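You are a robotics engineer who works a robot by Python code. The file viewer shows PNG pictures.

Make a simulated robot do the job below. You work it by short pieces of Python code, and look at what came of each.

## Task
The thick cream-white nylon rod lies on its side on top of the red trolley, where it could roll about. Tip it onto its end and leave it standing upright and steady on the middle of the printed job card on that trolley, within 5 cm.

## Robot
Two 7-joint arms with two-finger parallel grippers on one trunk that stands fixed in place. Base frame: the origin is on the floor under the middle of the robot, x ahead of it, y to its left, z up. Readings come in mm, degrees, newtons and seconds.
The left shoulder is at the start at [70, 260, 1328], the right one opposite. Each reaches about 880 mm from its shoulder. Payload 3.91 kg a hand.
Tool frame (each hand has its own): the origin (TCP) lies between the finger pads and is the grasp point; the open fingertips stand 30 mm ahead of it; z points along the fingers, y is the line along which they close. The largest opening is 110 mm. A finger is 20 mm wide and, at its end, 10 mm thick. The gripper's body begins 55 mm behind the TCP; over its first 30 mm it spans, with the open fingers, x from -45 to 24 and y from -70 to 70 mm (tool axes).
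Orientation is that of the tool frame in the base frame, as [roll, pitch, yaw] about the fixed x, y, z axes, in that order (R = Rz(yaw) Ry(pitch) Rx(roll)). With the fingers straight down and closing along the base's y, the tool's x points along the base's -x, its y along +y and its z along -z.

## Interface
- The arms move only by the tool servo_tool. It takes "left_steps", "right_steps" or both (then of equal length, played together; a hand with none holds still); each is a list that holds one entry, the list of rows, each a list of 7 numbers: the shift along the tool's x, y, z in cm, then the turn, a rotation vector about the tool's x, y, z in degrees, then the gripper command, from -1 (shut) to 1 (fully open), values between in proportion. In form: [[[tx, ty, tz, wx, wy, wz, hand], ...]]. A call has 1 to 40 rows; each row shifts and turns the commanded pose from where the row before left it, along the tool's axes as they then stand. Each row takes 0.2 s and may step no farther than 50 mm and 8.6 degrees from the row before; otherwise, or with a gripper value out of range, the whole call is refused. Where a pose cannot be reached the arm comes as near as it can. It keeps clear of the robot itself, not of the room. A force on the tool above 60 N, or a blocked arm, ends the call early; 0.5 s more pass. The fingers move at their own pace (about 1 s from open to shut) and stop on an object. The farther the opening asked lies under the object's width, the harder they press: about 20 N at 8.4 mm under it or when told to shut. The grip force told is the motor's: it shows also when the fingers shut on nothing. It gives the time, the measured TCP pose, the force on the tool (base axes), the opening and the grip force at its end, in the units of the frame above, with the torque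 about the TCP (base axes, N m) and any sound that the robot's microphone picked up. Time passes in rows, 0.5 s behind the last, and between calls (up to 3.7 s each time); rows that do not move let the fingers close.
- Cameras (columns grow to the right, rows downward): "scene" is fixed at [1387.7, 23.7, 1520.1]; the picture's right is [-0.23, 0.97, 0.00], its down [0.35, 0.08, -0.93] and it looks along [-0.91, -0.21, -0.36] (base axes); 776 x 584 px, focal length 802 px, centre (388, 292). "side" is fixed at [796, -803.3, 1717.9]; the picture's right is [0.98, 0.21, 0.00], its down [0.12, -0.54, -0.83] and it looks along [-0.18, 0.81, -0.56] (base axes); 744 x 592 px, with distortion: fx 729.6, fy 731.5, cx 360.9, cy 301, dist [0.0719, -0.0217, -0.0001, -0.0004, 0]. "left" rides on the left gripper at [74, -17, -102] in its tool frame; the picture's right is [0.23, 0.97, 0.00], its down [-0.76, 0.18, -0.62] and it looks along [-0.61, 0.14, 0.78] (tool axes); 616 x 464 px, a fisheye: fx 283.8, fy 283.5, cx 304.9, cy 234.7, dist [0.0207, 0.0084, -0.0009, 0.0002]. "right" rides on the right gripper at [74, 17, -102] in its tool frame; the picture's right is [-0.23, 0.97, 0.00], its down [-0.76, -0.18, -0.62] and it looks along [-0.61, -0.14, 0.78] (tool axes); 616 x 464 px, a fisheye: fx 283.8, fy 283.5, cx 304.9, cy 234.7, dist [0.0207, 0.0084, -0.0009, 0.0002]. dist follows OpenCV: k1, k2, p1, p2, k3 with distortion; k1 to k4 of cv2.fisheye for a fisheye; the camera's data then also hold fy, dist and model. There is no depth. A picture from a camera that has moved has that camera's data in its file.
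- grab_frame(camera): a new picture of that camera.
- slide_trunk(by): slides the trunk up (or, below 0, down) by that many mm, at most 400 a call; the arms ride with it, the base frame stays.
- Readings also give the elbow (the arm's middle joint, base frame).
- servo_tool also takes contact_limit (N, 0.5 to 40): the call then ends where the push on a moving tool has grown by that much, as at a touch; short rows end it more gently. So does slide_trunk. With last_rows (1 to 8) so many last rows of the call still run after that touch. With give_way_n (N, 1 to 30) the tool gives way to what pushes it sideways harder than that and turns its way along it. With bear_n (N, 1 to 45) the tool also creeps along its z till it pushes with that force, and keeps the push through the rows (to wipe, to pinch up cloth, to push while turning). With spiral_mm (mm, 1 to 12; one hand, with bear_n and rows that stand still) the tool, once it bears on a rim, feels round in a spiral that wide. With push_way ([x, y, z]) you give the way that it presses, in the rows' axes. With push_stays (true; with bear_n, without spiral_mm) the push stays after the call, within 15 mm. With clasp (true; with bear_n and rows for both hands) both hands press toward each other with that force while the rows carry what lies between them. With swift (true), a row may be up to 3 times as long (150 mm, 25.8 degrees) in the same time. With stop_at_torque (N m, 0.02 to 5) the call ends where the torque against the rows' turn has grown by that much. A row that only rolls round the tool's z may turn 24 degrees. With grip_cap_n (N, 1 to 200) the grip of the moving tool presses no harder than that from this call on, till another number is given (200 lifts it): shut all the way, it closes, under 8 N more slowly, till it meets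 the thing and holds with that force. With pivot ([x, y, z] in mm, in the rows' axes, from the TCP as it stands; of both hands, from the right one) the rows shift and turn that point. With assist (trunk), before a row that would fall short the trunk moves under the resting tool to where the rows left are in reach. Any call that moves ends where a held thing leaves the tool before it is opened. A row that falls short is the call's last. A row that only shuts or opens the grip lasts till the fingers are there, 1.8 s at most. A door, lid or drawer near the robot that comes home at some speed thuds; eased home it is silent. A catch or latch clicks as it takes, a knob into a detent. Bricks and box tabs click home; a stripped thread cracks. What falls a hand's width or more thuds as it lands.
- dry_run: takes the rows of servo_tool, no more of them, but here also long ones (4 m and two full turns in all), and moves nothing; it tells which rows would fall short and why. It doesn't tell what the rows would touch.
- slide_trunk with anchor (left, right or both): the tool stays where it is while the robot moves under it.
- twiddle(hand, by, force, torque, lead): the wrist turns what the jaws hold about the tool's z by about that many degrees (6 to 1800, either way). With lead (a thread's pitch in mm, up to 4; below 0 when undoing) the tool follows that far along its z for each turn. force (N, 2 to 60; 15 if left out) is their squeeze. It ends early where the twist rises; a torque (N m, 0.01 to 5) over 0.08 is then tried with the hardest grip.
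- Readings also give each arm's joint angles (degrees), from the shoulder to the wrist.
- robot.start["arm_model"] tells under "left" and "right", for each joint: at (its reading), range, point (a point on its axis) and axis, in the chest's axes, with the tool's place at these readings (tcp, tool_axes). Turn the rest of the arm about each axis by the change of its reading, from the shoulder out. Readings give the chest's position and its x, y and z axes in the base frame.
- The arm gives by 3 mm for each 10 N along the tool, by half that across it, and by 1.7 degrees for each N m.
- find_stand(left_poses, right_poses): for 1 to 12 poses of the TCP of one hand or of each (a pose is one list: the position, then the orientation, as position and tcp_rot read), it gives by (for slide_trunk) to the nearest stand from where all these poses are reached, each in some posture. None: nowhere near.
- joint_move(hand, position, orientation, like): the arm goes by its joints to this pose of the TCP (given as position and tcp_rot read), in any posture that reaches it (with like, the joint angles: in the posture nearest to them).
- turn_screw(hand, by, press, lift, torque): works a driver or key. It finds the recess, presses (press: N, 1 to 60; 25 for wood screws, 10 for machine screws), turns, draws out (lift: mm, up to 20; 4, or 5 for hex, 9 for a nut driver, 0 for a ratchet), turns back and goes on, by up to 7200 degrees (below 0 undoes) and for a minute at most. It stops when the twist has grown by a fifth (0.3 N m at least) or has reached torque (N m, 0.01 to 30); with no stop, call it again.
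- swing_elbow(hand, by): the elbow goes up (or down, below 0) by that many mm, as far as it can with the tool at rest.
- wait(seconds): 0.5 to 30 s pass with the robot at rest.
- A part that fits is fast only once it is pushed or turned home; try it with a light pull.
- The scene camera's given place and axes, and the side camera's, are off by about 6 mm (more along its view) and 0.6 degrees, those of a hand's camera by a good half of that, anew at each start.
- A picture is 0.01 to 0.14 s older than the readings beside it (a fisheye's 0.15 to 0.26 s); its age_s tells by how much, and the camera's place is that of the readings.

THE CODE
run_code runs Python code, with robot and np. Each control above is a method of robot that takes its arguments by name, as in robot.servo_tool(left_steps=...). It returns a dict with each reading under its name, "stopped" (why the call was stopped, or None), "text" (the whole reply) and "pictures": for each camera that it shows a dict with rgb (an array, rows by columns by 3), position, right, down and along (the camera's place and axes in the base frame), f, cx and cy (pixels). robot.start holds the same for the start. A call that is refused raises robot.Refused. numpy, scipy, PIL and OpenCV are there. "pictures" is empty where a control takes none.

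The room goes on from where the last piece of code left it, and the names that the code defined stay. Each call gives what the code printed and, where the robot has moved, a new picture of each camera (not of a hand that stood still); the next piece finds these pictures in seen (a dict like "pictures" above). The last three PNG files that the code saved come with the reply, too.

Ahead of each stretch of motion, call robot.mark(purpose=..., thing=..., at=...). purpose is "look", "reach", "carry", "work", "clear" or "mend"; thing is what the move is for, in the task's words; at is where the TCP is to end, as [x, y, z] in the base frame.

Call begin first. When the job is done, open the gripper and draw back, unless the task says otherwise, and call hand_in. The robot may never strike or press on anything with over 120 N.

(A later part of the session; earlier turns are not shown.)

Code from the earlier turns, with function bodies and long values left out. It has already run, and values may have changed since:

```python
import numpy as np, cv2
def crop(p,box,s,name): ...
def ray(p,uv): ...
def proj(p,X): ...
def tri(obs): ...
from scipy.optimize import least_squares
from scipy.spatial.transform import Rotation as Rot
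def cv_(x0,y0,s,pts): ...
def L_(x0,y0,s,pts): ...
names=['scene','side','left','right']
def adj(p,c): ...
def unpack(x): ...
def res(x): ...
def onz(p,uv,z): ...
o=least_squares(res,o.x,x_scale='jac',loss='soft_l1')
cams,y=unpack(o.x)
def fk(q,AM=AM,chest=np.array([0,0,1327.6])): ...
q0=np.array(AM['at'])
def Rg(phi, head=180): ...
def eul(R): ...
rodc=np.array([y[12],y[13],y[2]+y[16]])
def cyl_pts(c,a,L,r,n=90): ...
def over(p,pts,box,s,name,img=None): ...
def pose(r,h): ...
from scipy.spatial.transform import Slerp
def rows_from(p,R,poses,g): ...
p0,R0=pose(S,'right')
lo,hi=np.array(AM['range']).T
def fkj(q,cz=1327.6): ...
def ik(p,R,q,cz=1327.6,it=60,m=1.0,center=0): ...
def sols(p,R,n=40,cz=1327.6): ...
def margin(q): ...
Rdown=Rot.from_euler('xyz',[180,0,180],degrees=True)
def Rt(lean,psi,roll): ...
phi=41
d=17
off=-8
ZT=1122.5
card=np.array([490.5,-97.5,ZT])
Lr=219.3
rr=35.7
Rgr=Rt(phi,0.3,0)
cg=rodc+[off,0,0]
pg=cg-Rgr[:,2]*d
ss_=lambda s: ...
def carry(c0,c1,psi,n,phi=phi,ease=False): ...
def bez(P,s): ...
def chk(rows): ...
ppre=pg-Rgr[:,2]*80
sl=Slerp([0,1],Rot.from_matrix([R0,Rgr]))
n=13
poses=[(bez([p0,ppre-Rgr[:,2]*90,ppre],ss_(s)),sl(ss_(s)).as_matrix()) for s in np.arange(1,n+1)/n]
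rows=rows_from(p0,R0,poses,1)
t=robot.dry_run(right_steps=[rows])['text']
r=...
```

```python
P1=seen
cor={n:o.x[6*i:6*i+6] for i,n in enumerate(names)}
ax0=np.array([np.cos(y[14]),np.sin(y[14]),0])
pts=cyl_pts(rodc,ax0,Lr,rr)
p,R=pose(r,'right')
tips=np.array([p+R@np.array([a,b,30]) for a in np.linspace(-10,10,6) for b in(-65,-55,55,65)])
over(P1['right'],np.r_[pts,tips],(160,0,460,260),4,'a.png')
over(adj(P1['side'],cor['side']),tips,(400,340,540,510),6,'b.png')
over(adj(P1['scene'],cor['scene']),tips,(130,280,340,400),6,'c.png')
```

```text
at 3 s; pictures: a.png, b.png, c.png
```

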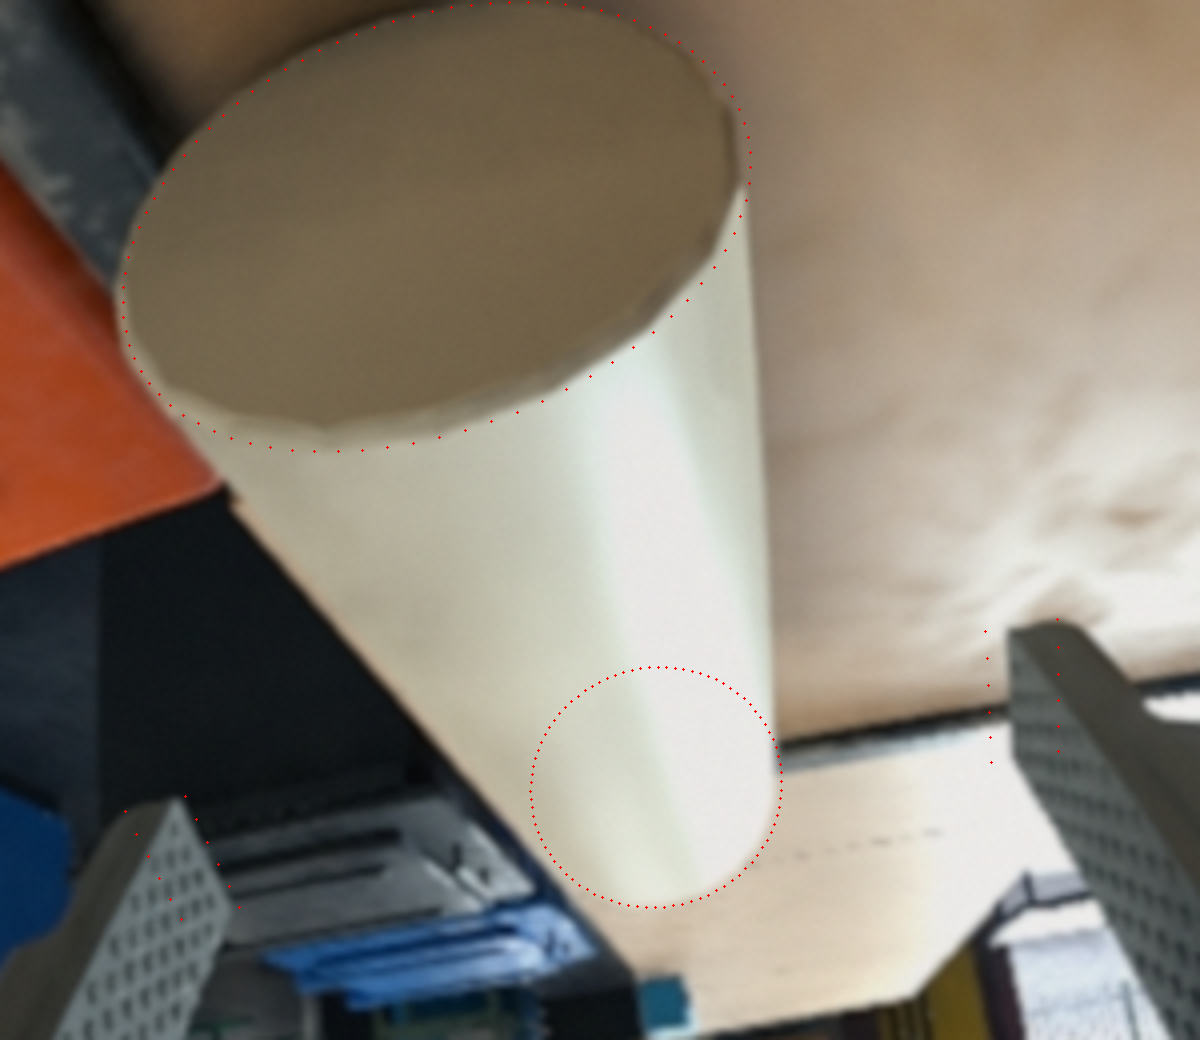

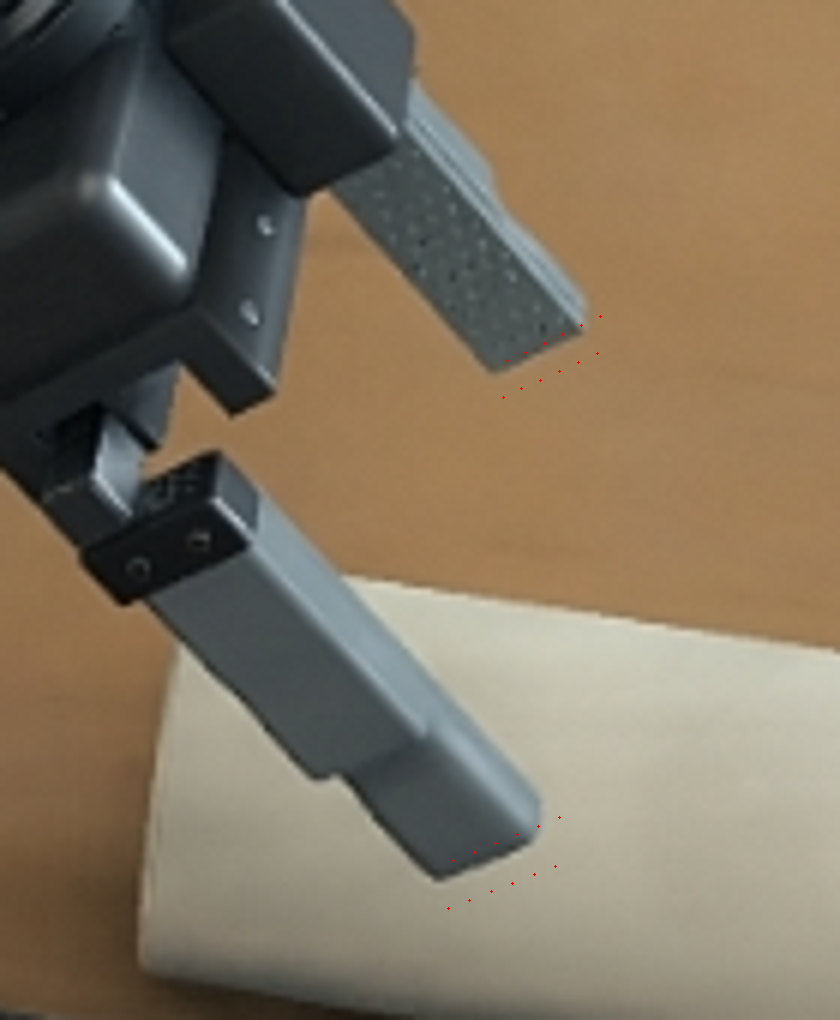

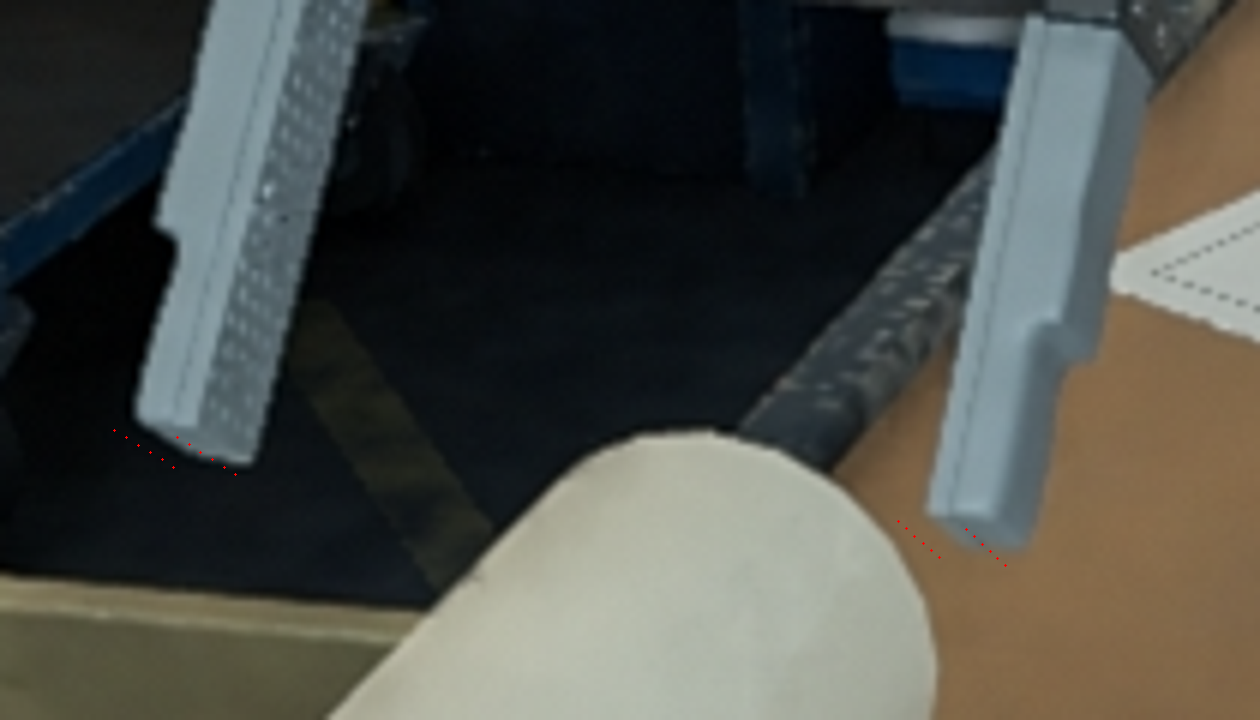

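```python
pp_,RR_=pose(r,'right')
def W(l): return pp_+RR_@np.array(l,float)
tipobs={'side':list(zip([(10,55,30),(-10,55,30),(10,-65,30),(-10,-65,30)],L_(400,340,6,[(494,374),(585,331),(437,884),(538,840)]))),
'scene':list(zip([(-10,-55,30),(10,-55,30),(-10,-65,30),(-10,55,30),(10,65,30)],L_(130,280,6,[(197,428),(252,467),(135,418),(928,512),(1028,552)]))),
'right':list(zip([(10,55,30),(-10,55,30),(10,-55,30),(-10,-55,30)],L_(160,0,4,[(1008,630),(1014,757),(180,796),(233,905)])))}
sil1=L_(160,0,4,[(245,510),(400,690),(520,835),(750,230),(765,480),(776,720)])
capN1=L_(160,0,4,[(113,295),(160,178),(260,80),(700,62),(742,135),(330,450),(555,392)])
capF1=L_(160,0,4,[(650,908),(740,870),(575,885)])
def res2(x):
    r_=list(res(x));cams,y=unpack(x)
    c1={n:adj(P1[n],x[6*names.index(n):6*names.index(n)+6]) for n in('scene','side')}
    cr=x[18:24];T=RR_@R0.T
    c1['right']=adj(P1['right'],np.r_[T@cr[:3],T@cr[3:]])
    for n,ob in tipobs.items():
        for l,uv in ob: r_+=list((proj(c1[n],W(l))[0]-uv)/(.8 if n!='right' else 1.5))
    z=y[2];rx,ry,ra,rl,rr=y[12:17];c=np.array([rx,ry,z-.3+rr]);a=np.array([np.cos(ra),np.sin(ra),0]);cm=c1['right']
    for d_ in ray(cm,sil1):
        m=np.cross(d_,a);m/=np.linalg.norm(m);r_.append((abs(m@(c-cm['position']))-rr)/.7)
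    for sg,pp in((1,capF1),(-1,capN1)):
        e=c+sg*a*(rl/2-.7);t=np.linspace(0,2*np.pi,721);b=np.cross([0,0,1],a)
        uv=proj(cm,e+(rr-.2)*(np.outer(np.cos(t),b)+np.outer(np.sin(t),[0,0,1])))
        for q in pp:
            dd=np.linalg.norm(uv-q,axis=1);i=min(max(dd.argmin(),1),719);tt=uv[i+1]-uv[i-1];tt/=np.linalg.norm(tt)
            r_.append((tt[0]*(q[1]-uv[i,1])-tt[1]*(q[0]-uv[i,0]))/1.5)
    return np.array(r_)
o2=least_squares(res2,o.x,x_scale='jac',loss='soft_l1');cams,y2=unpack(o2.x)
print(o2.x[:24].reshape(4,6).round(2));print(y2[:4].round(2),y2[12:].round(3),np.sqrt(np.mean(o2.fun**2)),np.abs(o2.fun).max())
```

```text
[[-4.86 -3.5  -3.58  0.46 -0.36  0.19]
 [ 1.59 -3.2   5.87  0.3   0.08 -0.25]
 [ 6.18 -1.44 -1.13  0.   -0.05 -0.13]
 [ 1.97 -1.37 -3.16 -0.04  0.12 -0.18]]
[ 494.14  -99.19 1121.09   -0.44] [ 861.53  -260.193   -0.     218.547   35.993] 0.6430745302934177 2.8070513935146177
at 3 s; pictures: none, as the robot has not moved
```

```python
ZT=1121.2;rr=35.8;Lr=218.7;rodc=np.array([861.0,-260.0,ZT+rr]);card=np.array([493,-99,ZT])
Rprev=Rgr;Rgr=Rt(phi,0,0);cg=rodc+[off,0,0];pg=cg-Rgr[:,2]*d
n=7;poses=[]
for s in np.arange(1,n+1)/n:
    u=ss_(s);poses.append((bez([ppre,pg-Rgr[:,2]*40,pg],u),Rgr))
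g=[1,1,.9,.8,.7,.7,.7]
poses+=[(pg,Rgr)]*3;g+=[.7,-1,-1]
rows=rows_from(ppre,Rprev,poses,g);print(chk(rows))
t=robot.dry_run(right_steps=[rows])['text'];print(t)
if 'every row' in t:
    robot.mark(purpose='reach',thing='nylon rod',at=[float(v) for v in pg])
    r=robot.servo_tool(right_steps=[rows]);print(r['text']);print(pg,eul(Rgr))
```

```text
(np.float64(17.465414155128045), np.float64(0.29999999999999993))
every row is in reach
t: 6.1
left_position: [524.4, 43.4, 1303.9]
left_tcp_rot: [-180.0, -0.1, -180.0]
left_contact_force: [0.4, -0.3, -0.5]
left_mean force: [0.36, -0.08, 0.09]
left_torque: [0.01, -0.01, 0.02]
left_width: 110.0
left_finger_force: 0.1
left_joint angles: [144.9, -5.2, -139.1, 88.5, -34.7, 55.8, -172.5]
left_elbow: [304.2, 205.3, 1619.4]
right_position: [842.8, -261.2, 1169.4]
right_tcp_rot: [179.9, 40.9, -180.0]
right_contact_force: [-2.5, 0.6, -1.3]
right_mean force: [-1.03, -0.01, 0.1]
right_torque: [0.02, -0.2, -0.08]
right_width: 71.8
right_finger_force: 20.1
right_joint angles: [103.2, 12.6, -125.8, 42.5, -41.6, 7.9, 132.4]
right_elbow: [437.1, -318.9, 1392.1]
right joints allow a turn about the tool's z of: [320.0, -320.0]
trunk travel left (down, up): [-838.0, 102.0]
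chest position: [-0.4, -0.3, 1326.4]
chest axes: [[1.0, 0.0, -0.0002], [0.0, 1.0, 0.0001], [0.0002, -0.0001, 1.0]]
[ 841.84699651 -260.         1169.83006286] [180.  41. 180.]
at 6 s; pictures: scene, right, side
```

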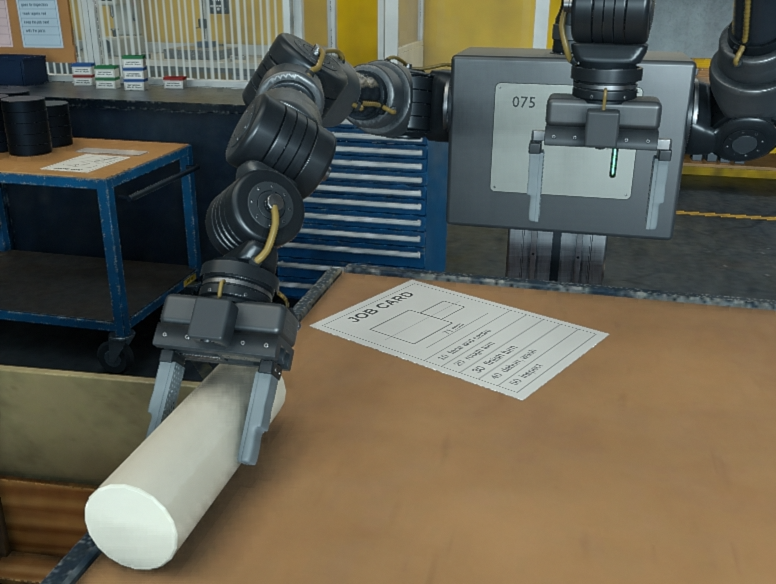

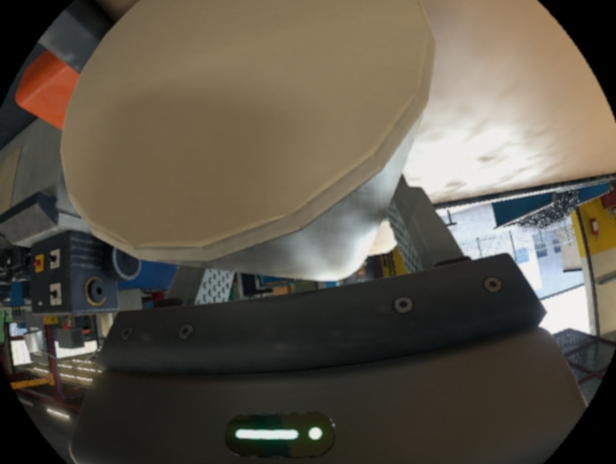

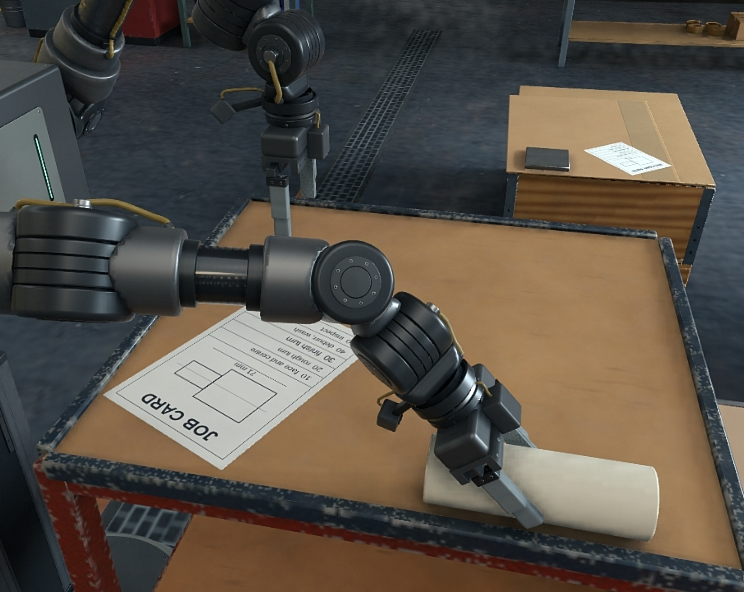

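```python
Pg=seen;rg=r
pgm,Rgm=pose(r,'right')
c_t=Rgm.T@(rodc-pgm);a_t=Rgm.T@np.array([1.,0,0]);print(c_t,a_t)
pl=pg+[-14,6,32];n=5
poses=[(bez([pg,pg+[-2,0,20],pl],ss_(s)),Rgr) for s in np.arange(1,n+1)/n]
rows=rows_from(pg,Rgr,poses,-1)
t=robot.dry_run(right_steps=[rows])['text'];print(t)
if 'every row' in t:
    robot.mark(purpose='carry',thing='nylon rod',at=[float(v) for v in pl])
    r=robot.servo_tool(right_steps=[rows]);print(r['text'])
```

```text
[-5.63774705  1.16284211 21.2909278 ] [-0.75585347 -0.00114274  0.65473982]
every row is in reach
t: 7.6
left_position: [527.5, 41.6, 1304.0]
left_tcp_rot: [-180.0, -0.2, -180.0]
left_contact_force: [-0.5, 0.5, 0.1]
left_torque: [-0.01, 0.02, 0.01]
left_width: 110.0
left_finger_force: 0.1
left_joint angles: [144.9, -5.2, -139.1, 88.5, -34.7, 55.8, -172.5]
left_elbow: [304.2, 205.3, 1619.4]
right_position: [830.2, -256.2, 1202.5]
right_tcp_rot: [179.7, 40.5, -180.0]
right_contact_force: [0.3, 0.1, -10.7]
right_torque: [0.02, 0.15, 0.01]
right_width: 71.8
right_finger_force: 19.7
right_joint angles: [107.5, 14.6, -123.5, 48.9, -45.6, 5.9, 133.6]
right_elbow: [432.0, -331.1, 1423.7]
right joints allow a turn about the tool's z of: [320.0, -320.0]
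trunk travel left (down, up): [-838.0, 102.0]
chest position: [4.0, -0.8, 1325.8]
chest axes: [[1.0, 0.0, -0.0017], [0.0, 1.0, 0.0006], [0.0017, -0.0006, 1.0]]
at 8 s; pictures: scene, right, side
```

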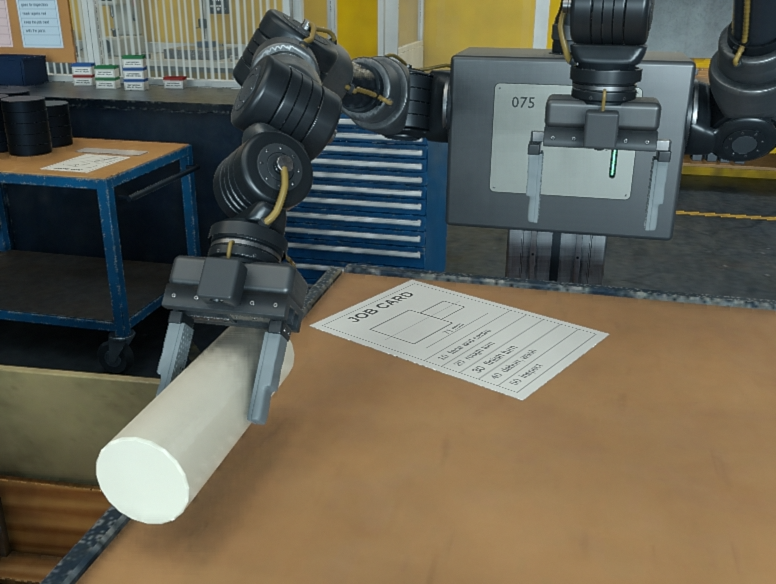

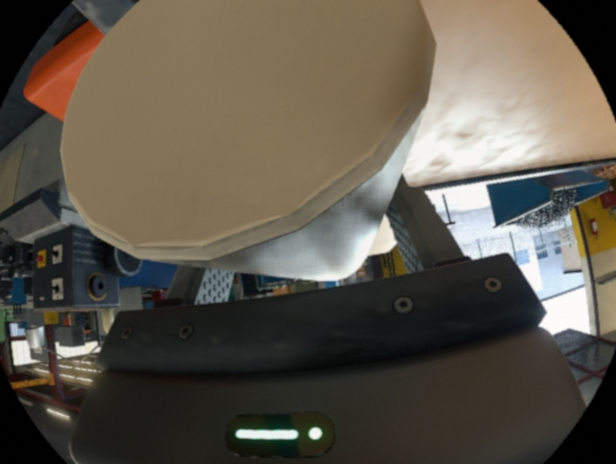

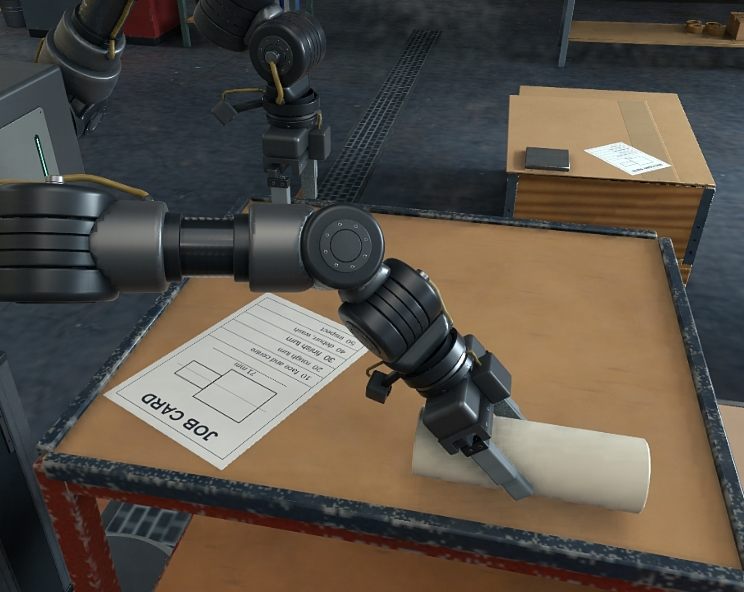

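```python
c_t=np.array([-5.6,0,21.3]);a_t=np.array([-np.cos(np.radians(40.9)),0,np.sin(np.radians(40.9))])
psi=60;Rf=Rt(90-40.9,psi,180);print(Rf@a_t)
cF=card+[0,0,Lr/2];pf=cF-Rf@c_t
c0=pl+Rgr@c_t;c1=cF+[0,0,22]
n=36
def prof(s,a=.2):
    # trapezoid speed profile
    v=1/(1-a)
    return v*s*s/(2*a) if s<a else (1-v*(1-s)**2/(2*a) if s>1-a else v*(s-a/2))
poses=[]
for s in np.arange(1,n+1)/n:
    u=prof(s)
    R=Rt(phi+(49.1-phi)*u,psi*u**1.5,180*u)
    c=bez([c0,c0+[-90,35,75],c1+[70,-75,30],c1],u)
    poses.append((c-R@c_t,R))
rows=rows_from(pl,Rgr,poses,-1);print(chk(rows))
pL,RL=pose(r,'left')
def box(x,y_,z,k=7): return np.array([[a,b,c] for a in np.linspace(*x,k) for b in np.linspace(*y_,k) for c in np.linspace(*z,k)])
hand=lambda w:np.r_[box((-10,10),(w/2,w/2+14),(-55,30)),box((-10,10),(-w/2-14,-w/2),(-55,30)),box((-45,24),(-70,70),(-100,-55)),box((-45,45),(-45,45),(-230,-100)),box((60,97),(0,34),(-136,-98),3)]
LH=pL+(hand(110)*[1,-1,1])@RL.T
from scipy.spatial import cKDTree
kt=cKDTree(LH)
def rodcloud(p,R): return np.concatenate([cyl_pts(p+R@c_t,R@a_t,l,rr,24) for l in np.linspace(0,Lr,8)])
for i,(p,R) in enumerate(poses):
    if i%3==2:
        rc_=rodcloud(p,R);hc=p+hand(72)@R.T
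        print(i,p.round(0),'rod over top %.0f, rod-left %.0f, hand-left %.0f, hand over top %.0f, rod ymin %.0f'%(rc_[:,2].min()-ZT,kt.query(rc_)[0].min(),kt.query(hc)[0].min(),hc[:,2].min()-ZT,rc_[:,1].min()))
print('open',kt.query(pf+hand(110)@Rf.T)[0].min())
print(robot.dry_run(right_steps=[rows+rows_from(*poses[-1],[(pf,Rf)],-1)])['text'])
```

```text
[-0.  0. -1.]
(np.float64(14.583969463511249), np.float64(8.454704536856212))
2 [ 822. -252. 1207.] rod over top 37, rod-left 283, hand-left 193, hand over top 54, rod ymin -293
5 [ 802. -247. 1220.] rod over top 50, rod-left 274, hand-left 191, hand over top 61, rod ymin -305
8 [ 769. -238. 1238.] rod over top 62, rod-left 269, hand-left 166, hand over top 71, rod ymin -318
11 [ 730. -228. 1254.] rod over top 67, rod-left 249, hand-left 157, hand over top 79, rod ymin -324
14 [ 691. -216. 1266.] rod over top 64, rod-left 199, hand-left 156, hand over top 88, rod ymin -319
17 [ 650. -202. 1275.] rod over top 57, rod-left 135, hand-left 145, hand over top 98, rod ymin -304
20 [ 610. -187. 1281.] rod over top 47, rod-left 89, hand-left 102, hand over top 103, rod ymin -282
23 [ 572. -169. 1283.] rod over top 37, rod-left 77, hand-left 90, hand over top 108, rod ymin -250
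26 [ 537. -149. 1282.] rod over top 29, rod-left 72, hand-left 63, hand over top 114, rod ymin -209
29 [ 508. -129. 1277.] rod over top 24, rod-left 56, hand-left 49, hand over top 119, rod ymin -167
32 [ 491. -115. 1273.] rod over top 22, rod-left 43, hand-left 59, hand over top 122, rod ymin -142
35 [ 487. -110. 1271.] rod over top 22, rod-left 36, hand-left 63, hand over top 122, rod ymin -135
open 79.50336748284644
every row is in reach
at 8 s; pictures: scene, side
```

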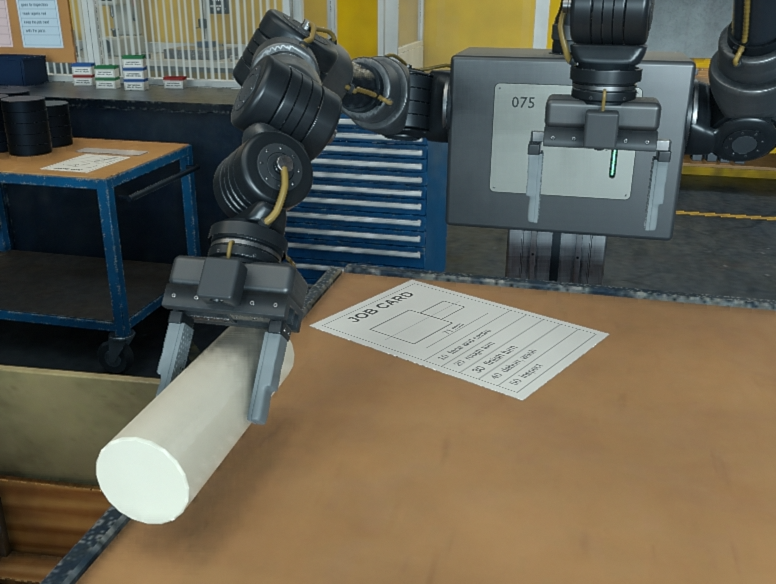

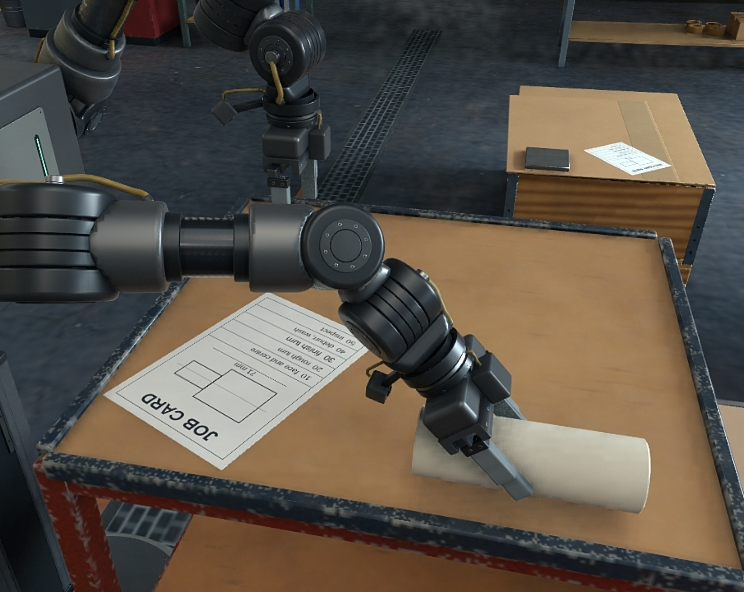

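```python
robot.mark(purpose='carry',thing='nylon rod',at=[float(v) for v in pf])
r=robot.servo_tool(right_steps=[rows]);print(r['text']);print(poses[-1][0],eul(Rf))
pcmd,Rcmd=poses[-1]
```

```text
t: 15.8
left_position: [525.2, 41.6, 1305.1]
left_tcp_rot: [-180.0, -0.2, -180.0]
left_contact_force: [-0.2, 0.1, -0.5]
left_torque: [-0.02, -0.02, 0.0]
left_width: 110.0
left_finger_force: 0.0
left_joint angles: [144.8, -5.2, -139.1, 88.7, -34.7, 55.5, -172.4]
left_elbow: [305.5, 208.3, 1618.5]
right_position: [487.6, -110.0, 1270.4]
right_tcp_rot: [180.0, -48.9, 59.8]
right_contact_force: [-0.1, -0.1, -8.6]
right_torque: [-0.11, 0.08, 0.0]
right_width: 71.8
right_finger_force: 20.2
right_joint angles: [131.9, 41.8, -122.8, 130.1, -24.7, -2.7, -58.7]
right_elbow: [304.9, -493.6, 1518.1]
right joints allow a turn about the tool's z of: [230.0, -110.0]
trunk travel left (down, up): [-838.0, 102.0]
chest position: [2.0, -0.7, 1327.9]
chest axes: [[1.0, 0.0, -0.001], [0.0, 1.0, 0.0003], [0.001, -0.0003, 1.0]]
[ 486.78343483 -109.76740672 1270.72875876] [180.  -49.1  60. ]
at 16 s; pictures: scene, right, side
```

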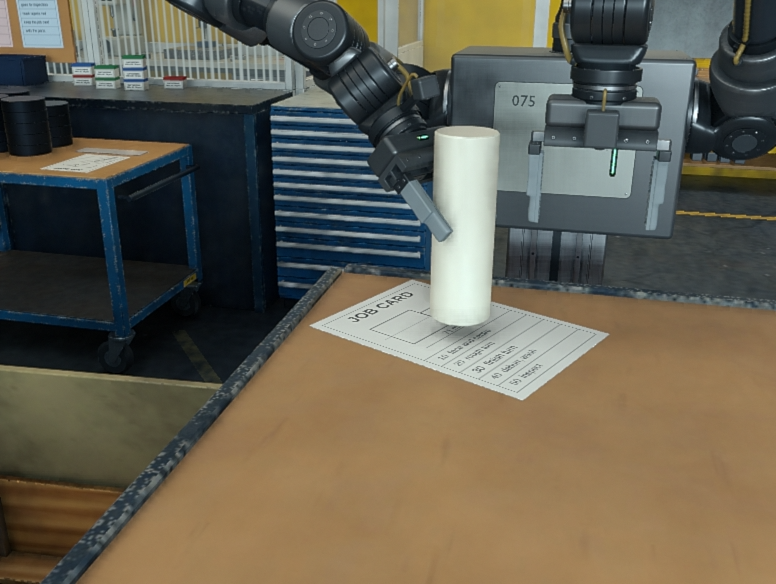

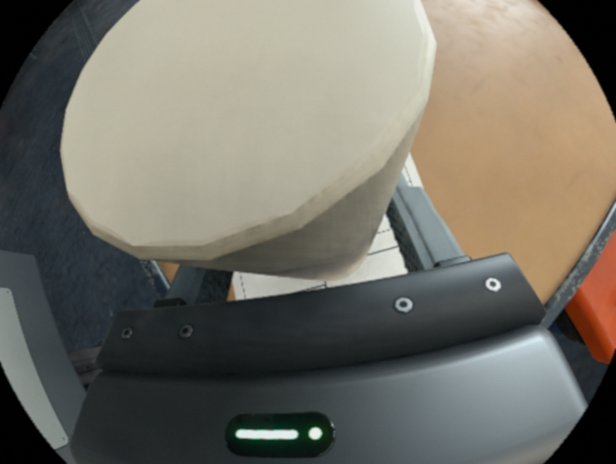

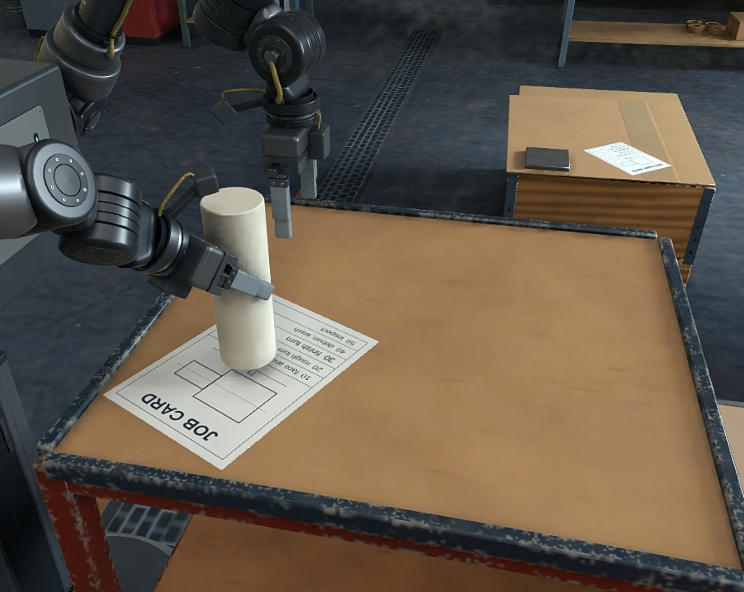

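```python
cor={n:o2.x[6*i:6*i+6] for i,n in enumerate(names)}
p,R=pose(r,'right');print(p+R@c_t,R@a_t)
pts=np.r_[cyl_pts(p+R@c_t,R@a_t,Lr,rr),[card]]
over(adj(seen['side'],cor['side']),pts,(170,170,320,400),5,'a.png')
over(adj(seen['scene'],cor['scene']),pts,(390,110,540,360),4,'b.png')
```

```text
[ 493.82215497  -99.30926738 1252.17795227] [-0.00175587 -0.00301688 -0.99999391]
at 16 s; pictures: a.png, b.png
```

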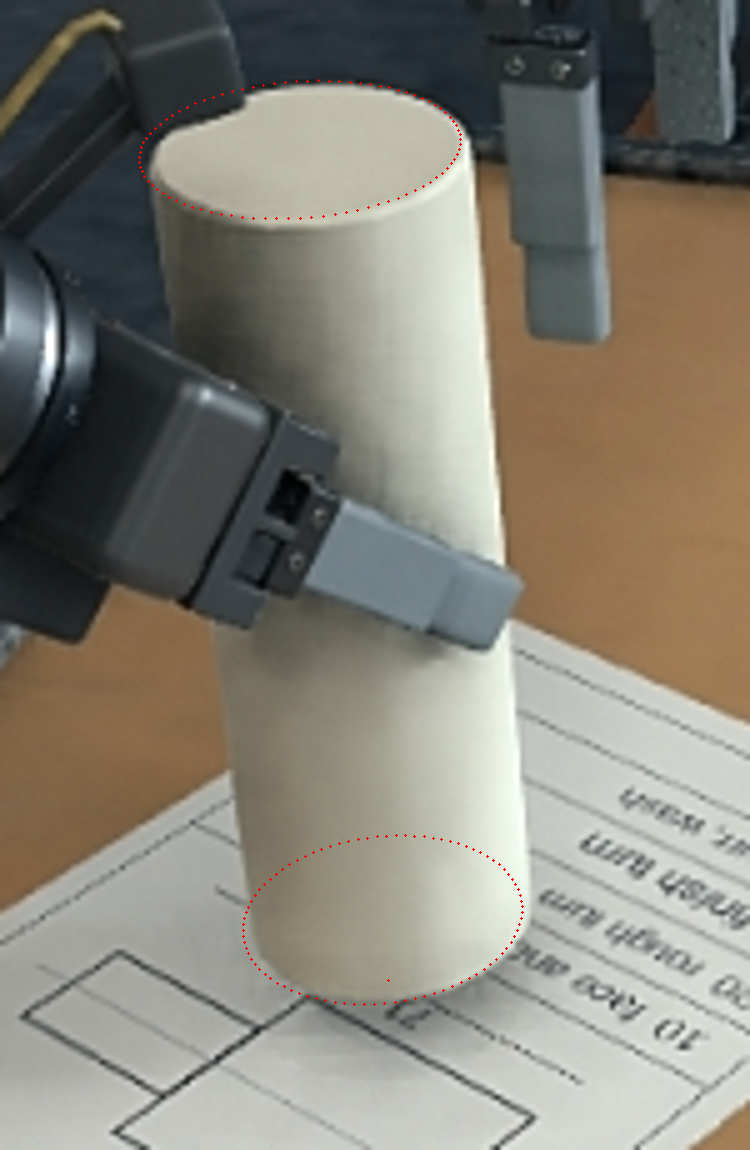

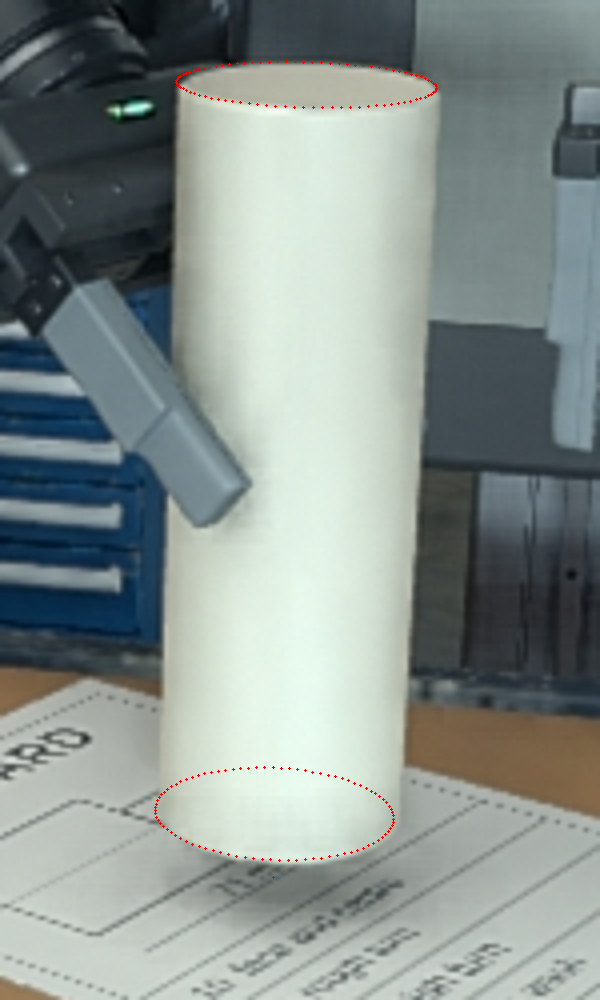

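```python
dz=np.cumsum([3,4.5,4.5,3.5,2.5,1.5,1.2,1.2,1.2,1.2,1.2,1.2])
poses=[(pcmd+np.array([-1,-1,0])*min(1,z/15)-[0,0,z],Rcmd) for z in dz]
rows=rows_from(pcmd,Rcmd,poses,-1)
robot.mark(purpose='carry',thing='nylon rod',at=[float(v) for v in pf])
r=robot.servo_tool(right_steps=[rows],contact_limit=7);print(r['text']);print(r['stopped'])
```

```text
t: 18.6
left_position: [524.8, 41.8, 1305.2]
left_tcp_rot: [-180.0, -0.2, -180.0]
left_contact_force: [0.4, -0.3, -0.2]
left_torque: [0.0, 0.01, 0.03]
left_width: 110.0
left_finger_force: 0.0
left_joint angles: [144.7, -5.2, -139.0, 88.7, -34.7, 55.5, -172.4]
left_elbow: [305.5, 208.3, 1618.5]
right_position: [486.2, -112.3, 1248.9]
right_tcp_rot: [179.8, -49.1, 59.9]
right_contact_force: [1.0, 1.3, -5.0]
right_torque: [-0.13, -0.01, 0.02]
right_width: 71.8
right_finger_force: 19.4
right_joint angles: [128.8, 42.3, -123.2, 131.1, -24.0, -5.8, -61.0]
right_elbow: [311.3, -494.5, 1504.6]
right joints allow a turn about the tool's z of: [230.0, -110.0]
trunk travel left (down, up): [-839.0, 101.0]
chest position: [1.6, -0.5, 1327.9]
chest axes: [[1.0, 0.0, -0.0007], [0.0, 1.0, 0.0002], [0.0007, -0.0002, 1.0]]
stopped in row 11 (right hand): the force on the tool changed by as much as was asked; the commanded pose now lies on the row's line, as far along as the tool got
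stopped in row 11 (right hand): the force on the tool changed by as much as was asked; the commanded pose now lies on the row's line, as far along as the tool got
at 19 s; pictures: scene, right, side
```

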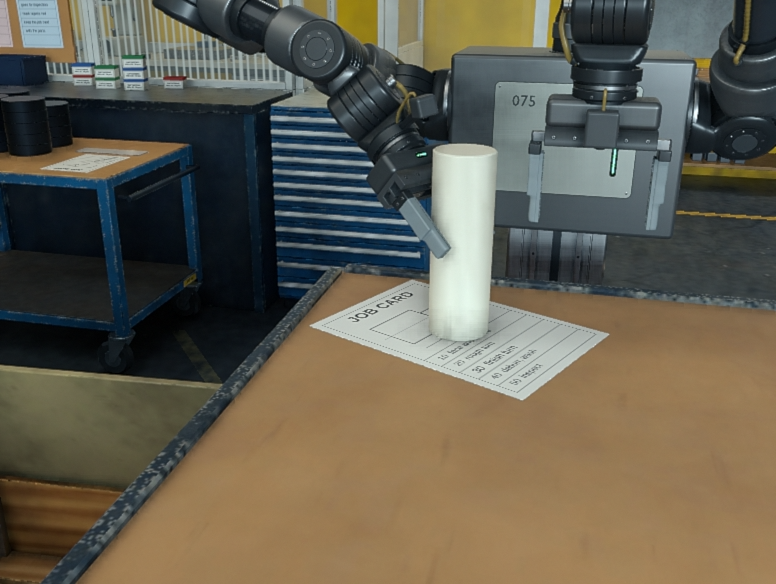

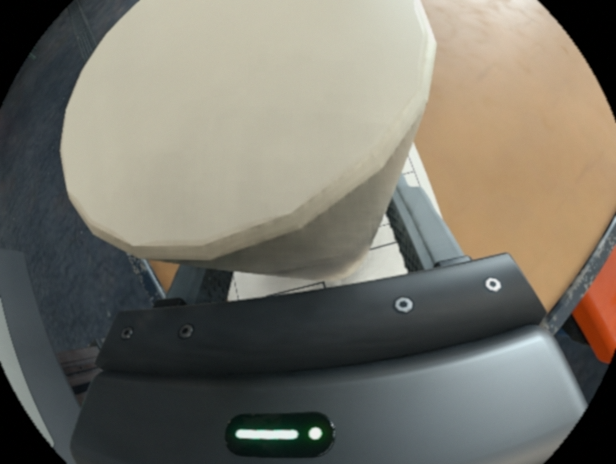

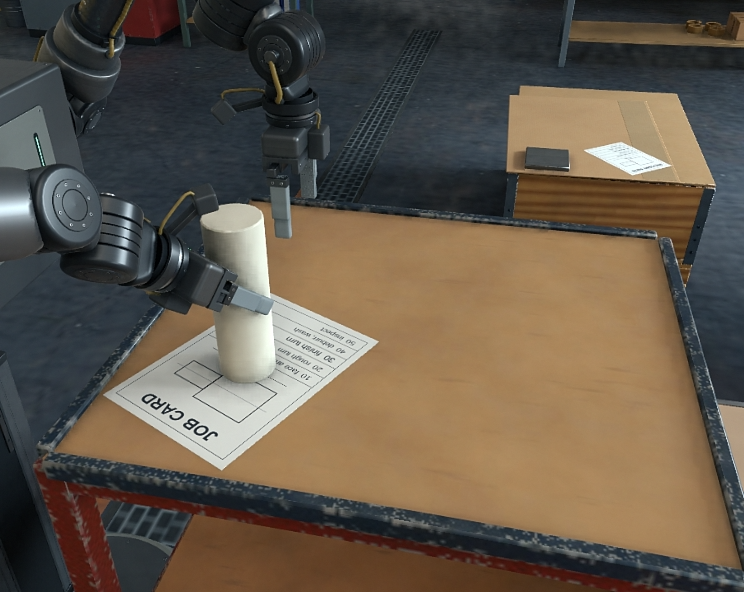

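```python
p,R=pose(r,'right');h=np.array([np.cos(np.radians(60)),np.sin(np.radians(60)),0])
pe=p+np.array([-45,-135,95]);n=9
poses=[(p-[0,0,.8],R),(p-[0,0,.8],R)];g=[-1,1]
for s in np.arange(1,n+1)/n: poses.append((bez([p,p-h*80+[0,0,45],pe],ss_(s)),R));g.append(1)
rows=rows_from(p,R,poses,g);print(chk(rows))
rodC=p+R@c_t
for pp,RR in poses[1:]:
    hc=pp+hand(110)@RR.T;m=hc[:,2]<ZT+Lr+5
    print(round(float((np.linalg.norm(hc[m,:2]-rodC[:2],axis=1)-rr).min()),1),end=' ')
t=robot.dry_run(right_steps=[rows])['text'];print(t)
if 'every row' in t:
    robot.mark(purpose='clear',thing='nylon rod',at=[float(v) for v in pe])
    r=robot.servo_tool(right_steps=[rows]);print(r['text'])
```

```text
(np.float64(28.39921227029505), np.float64(0.0))
2.5 8.0 18.8 22.0 32.2 46.9 62.6 76.3 85.8 89.4 every row is in reach
t: 22.2
left_position: [524.4, 42.5, 1304.5]
left_tcp_rot: [-180.0, -0.1, -180.0]
left_contact_force: [0.6, -0.5, -0.8]
left_torque: [-0.02, -0.01, 0.01]
left_width: 110.0
left_finger_force: 0.1
left_joint angles: [144.8, -5.2, -139.1, 88.6, -34.7, 55.6, -172.4]
left_elbow: [308.1, 208.9, 1621.9]
right_position: [442.2, -248.4, 1345.3]
right_tcp_rot: [179.8, -49.1, 60.1]
right_contact_force: [0.2, -1.0, 0.1]
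right_torque: [0.02, 0.0, -0.01]
right_width: 109.7
right_finger_force: 0.1
right_joint angles: [148.0, 66.3, -119.7, 130.3, -41.5, 22.6, -67.0]
right_elbow: [176.5, -592.8, 1469.0]
right joints allow a turn about the tool's z of: [240.0, -100.0]
trunk travel left (down, up): [-839.0, 101.0]
chest position: [-0.7, -0.4, 1327.2]
chest axes: [[1.0, 0.0, -0.0002], [0.0, 1.0, 0.0002], [0.0002, -0.0002, 1.0]]
at 22 s; pictures: scene, right, side
```

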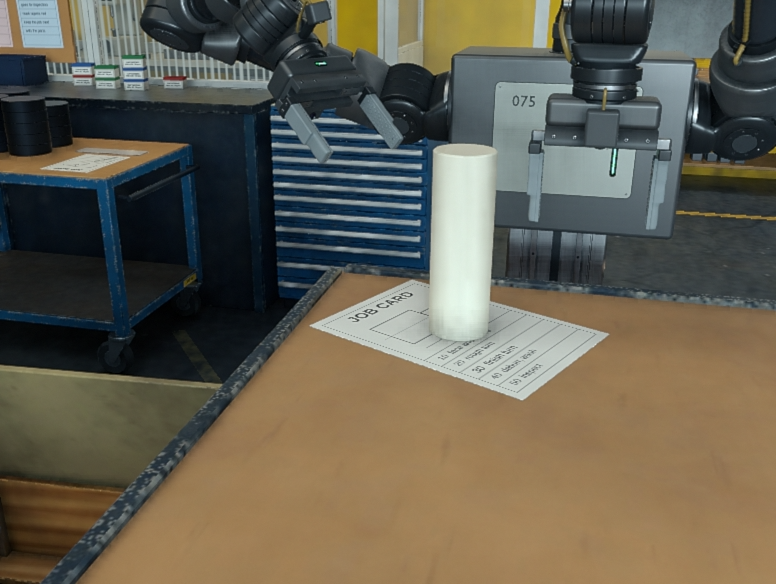

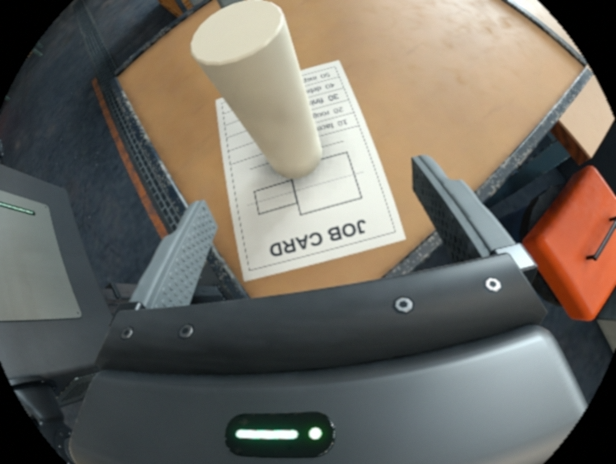

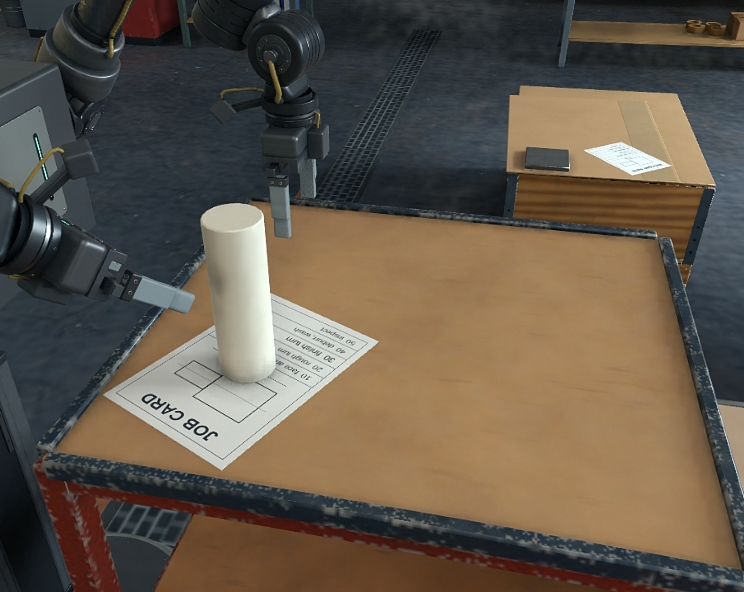

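```python
A={k:seen[k] for k in('scene','side')}
robot.wait(seconds=2)
B={k:robot.grab_frame(camera=k)['pictures'][k] for k in('scene','side','left')}
pts=np.r_[cyl_pts(card+[0,0,Lr/2],[0,0,1],Lr,rr)]
over(adj(B['side'],cor['side']),pts,(90,190,390,480),3,'a.png')
over(adj(B['scene'],cor['scene']),pts,(300,130,620,410),3,'b.png')
over(B['left'],pts,(0,0,400,330),2,'c.png')
for k,bx in(('side',(195,200,280,390)),('scene',(425,140,505,345))):
    a=cv2.GaussianBlur(A[k]['rgb'],(5,5),0).astype(float)[bx[1]:bx[3],bx[0]:bx[2]];b=cv2.GaussianBlur(B[k]['rgb'],(5,5),0).astype(float)[bx[1]:bx[3],bx[0]:bx[2]]
    print(k,np.abs(a-b).mean().round(2),np.abs(a-b).max())
```

```text
side 1.77 7.0
scene 0.84 9.0
at 24 s; pictures: scene, side, a.png, b.png, c.png
```

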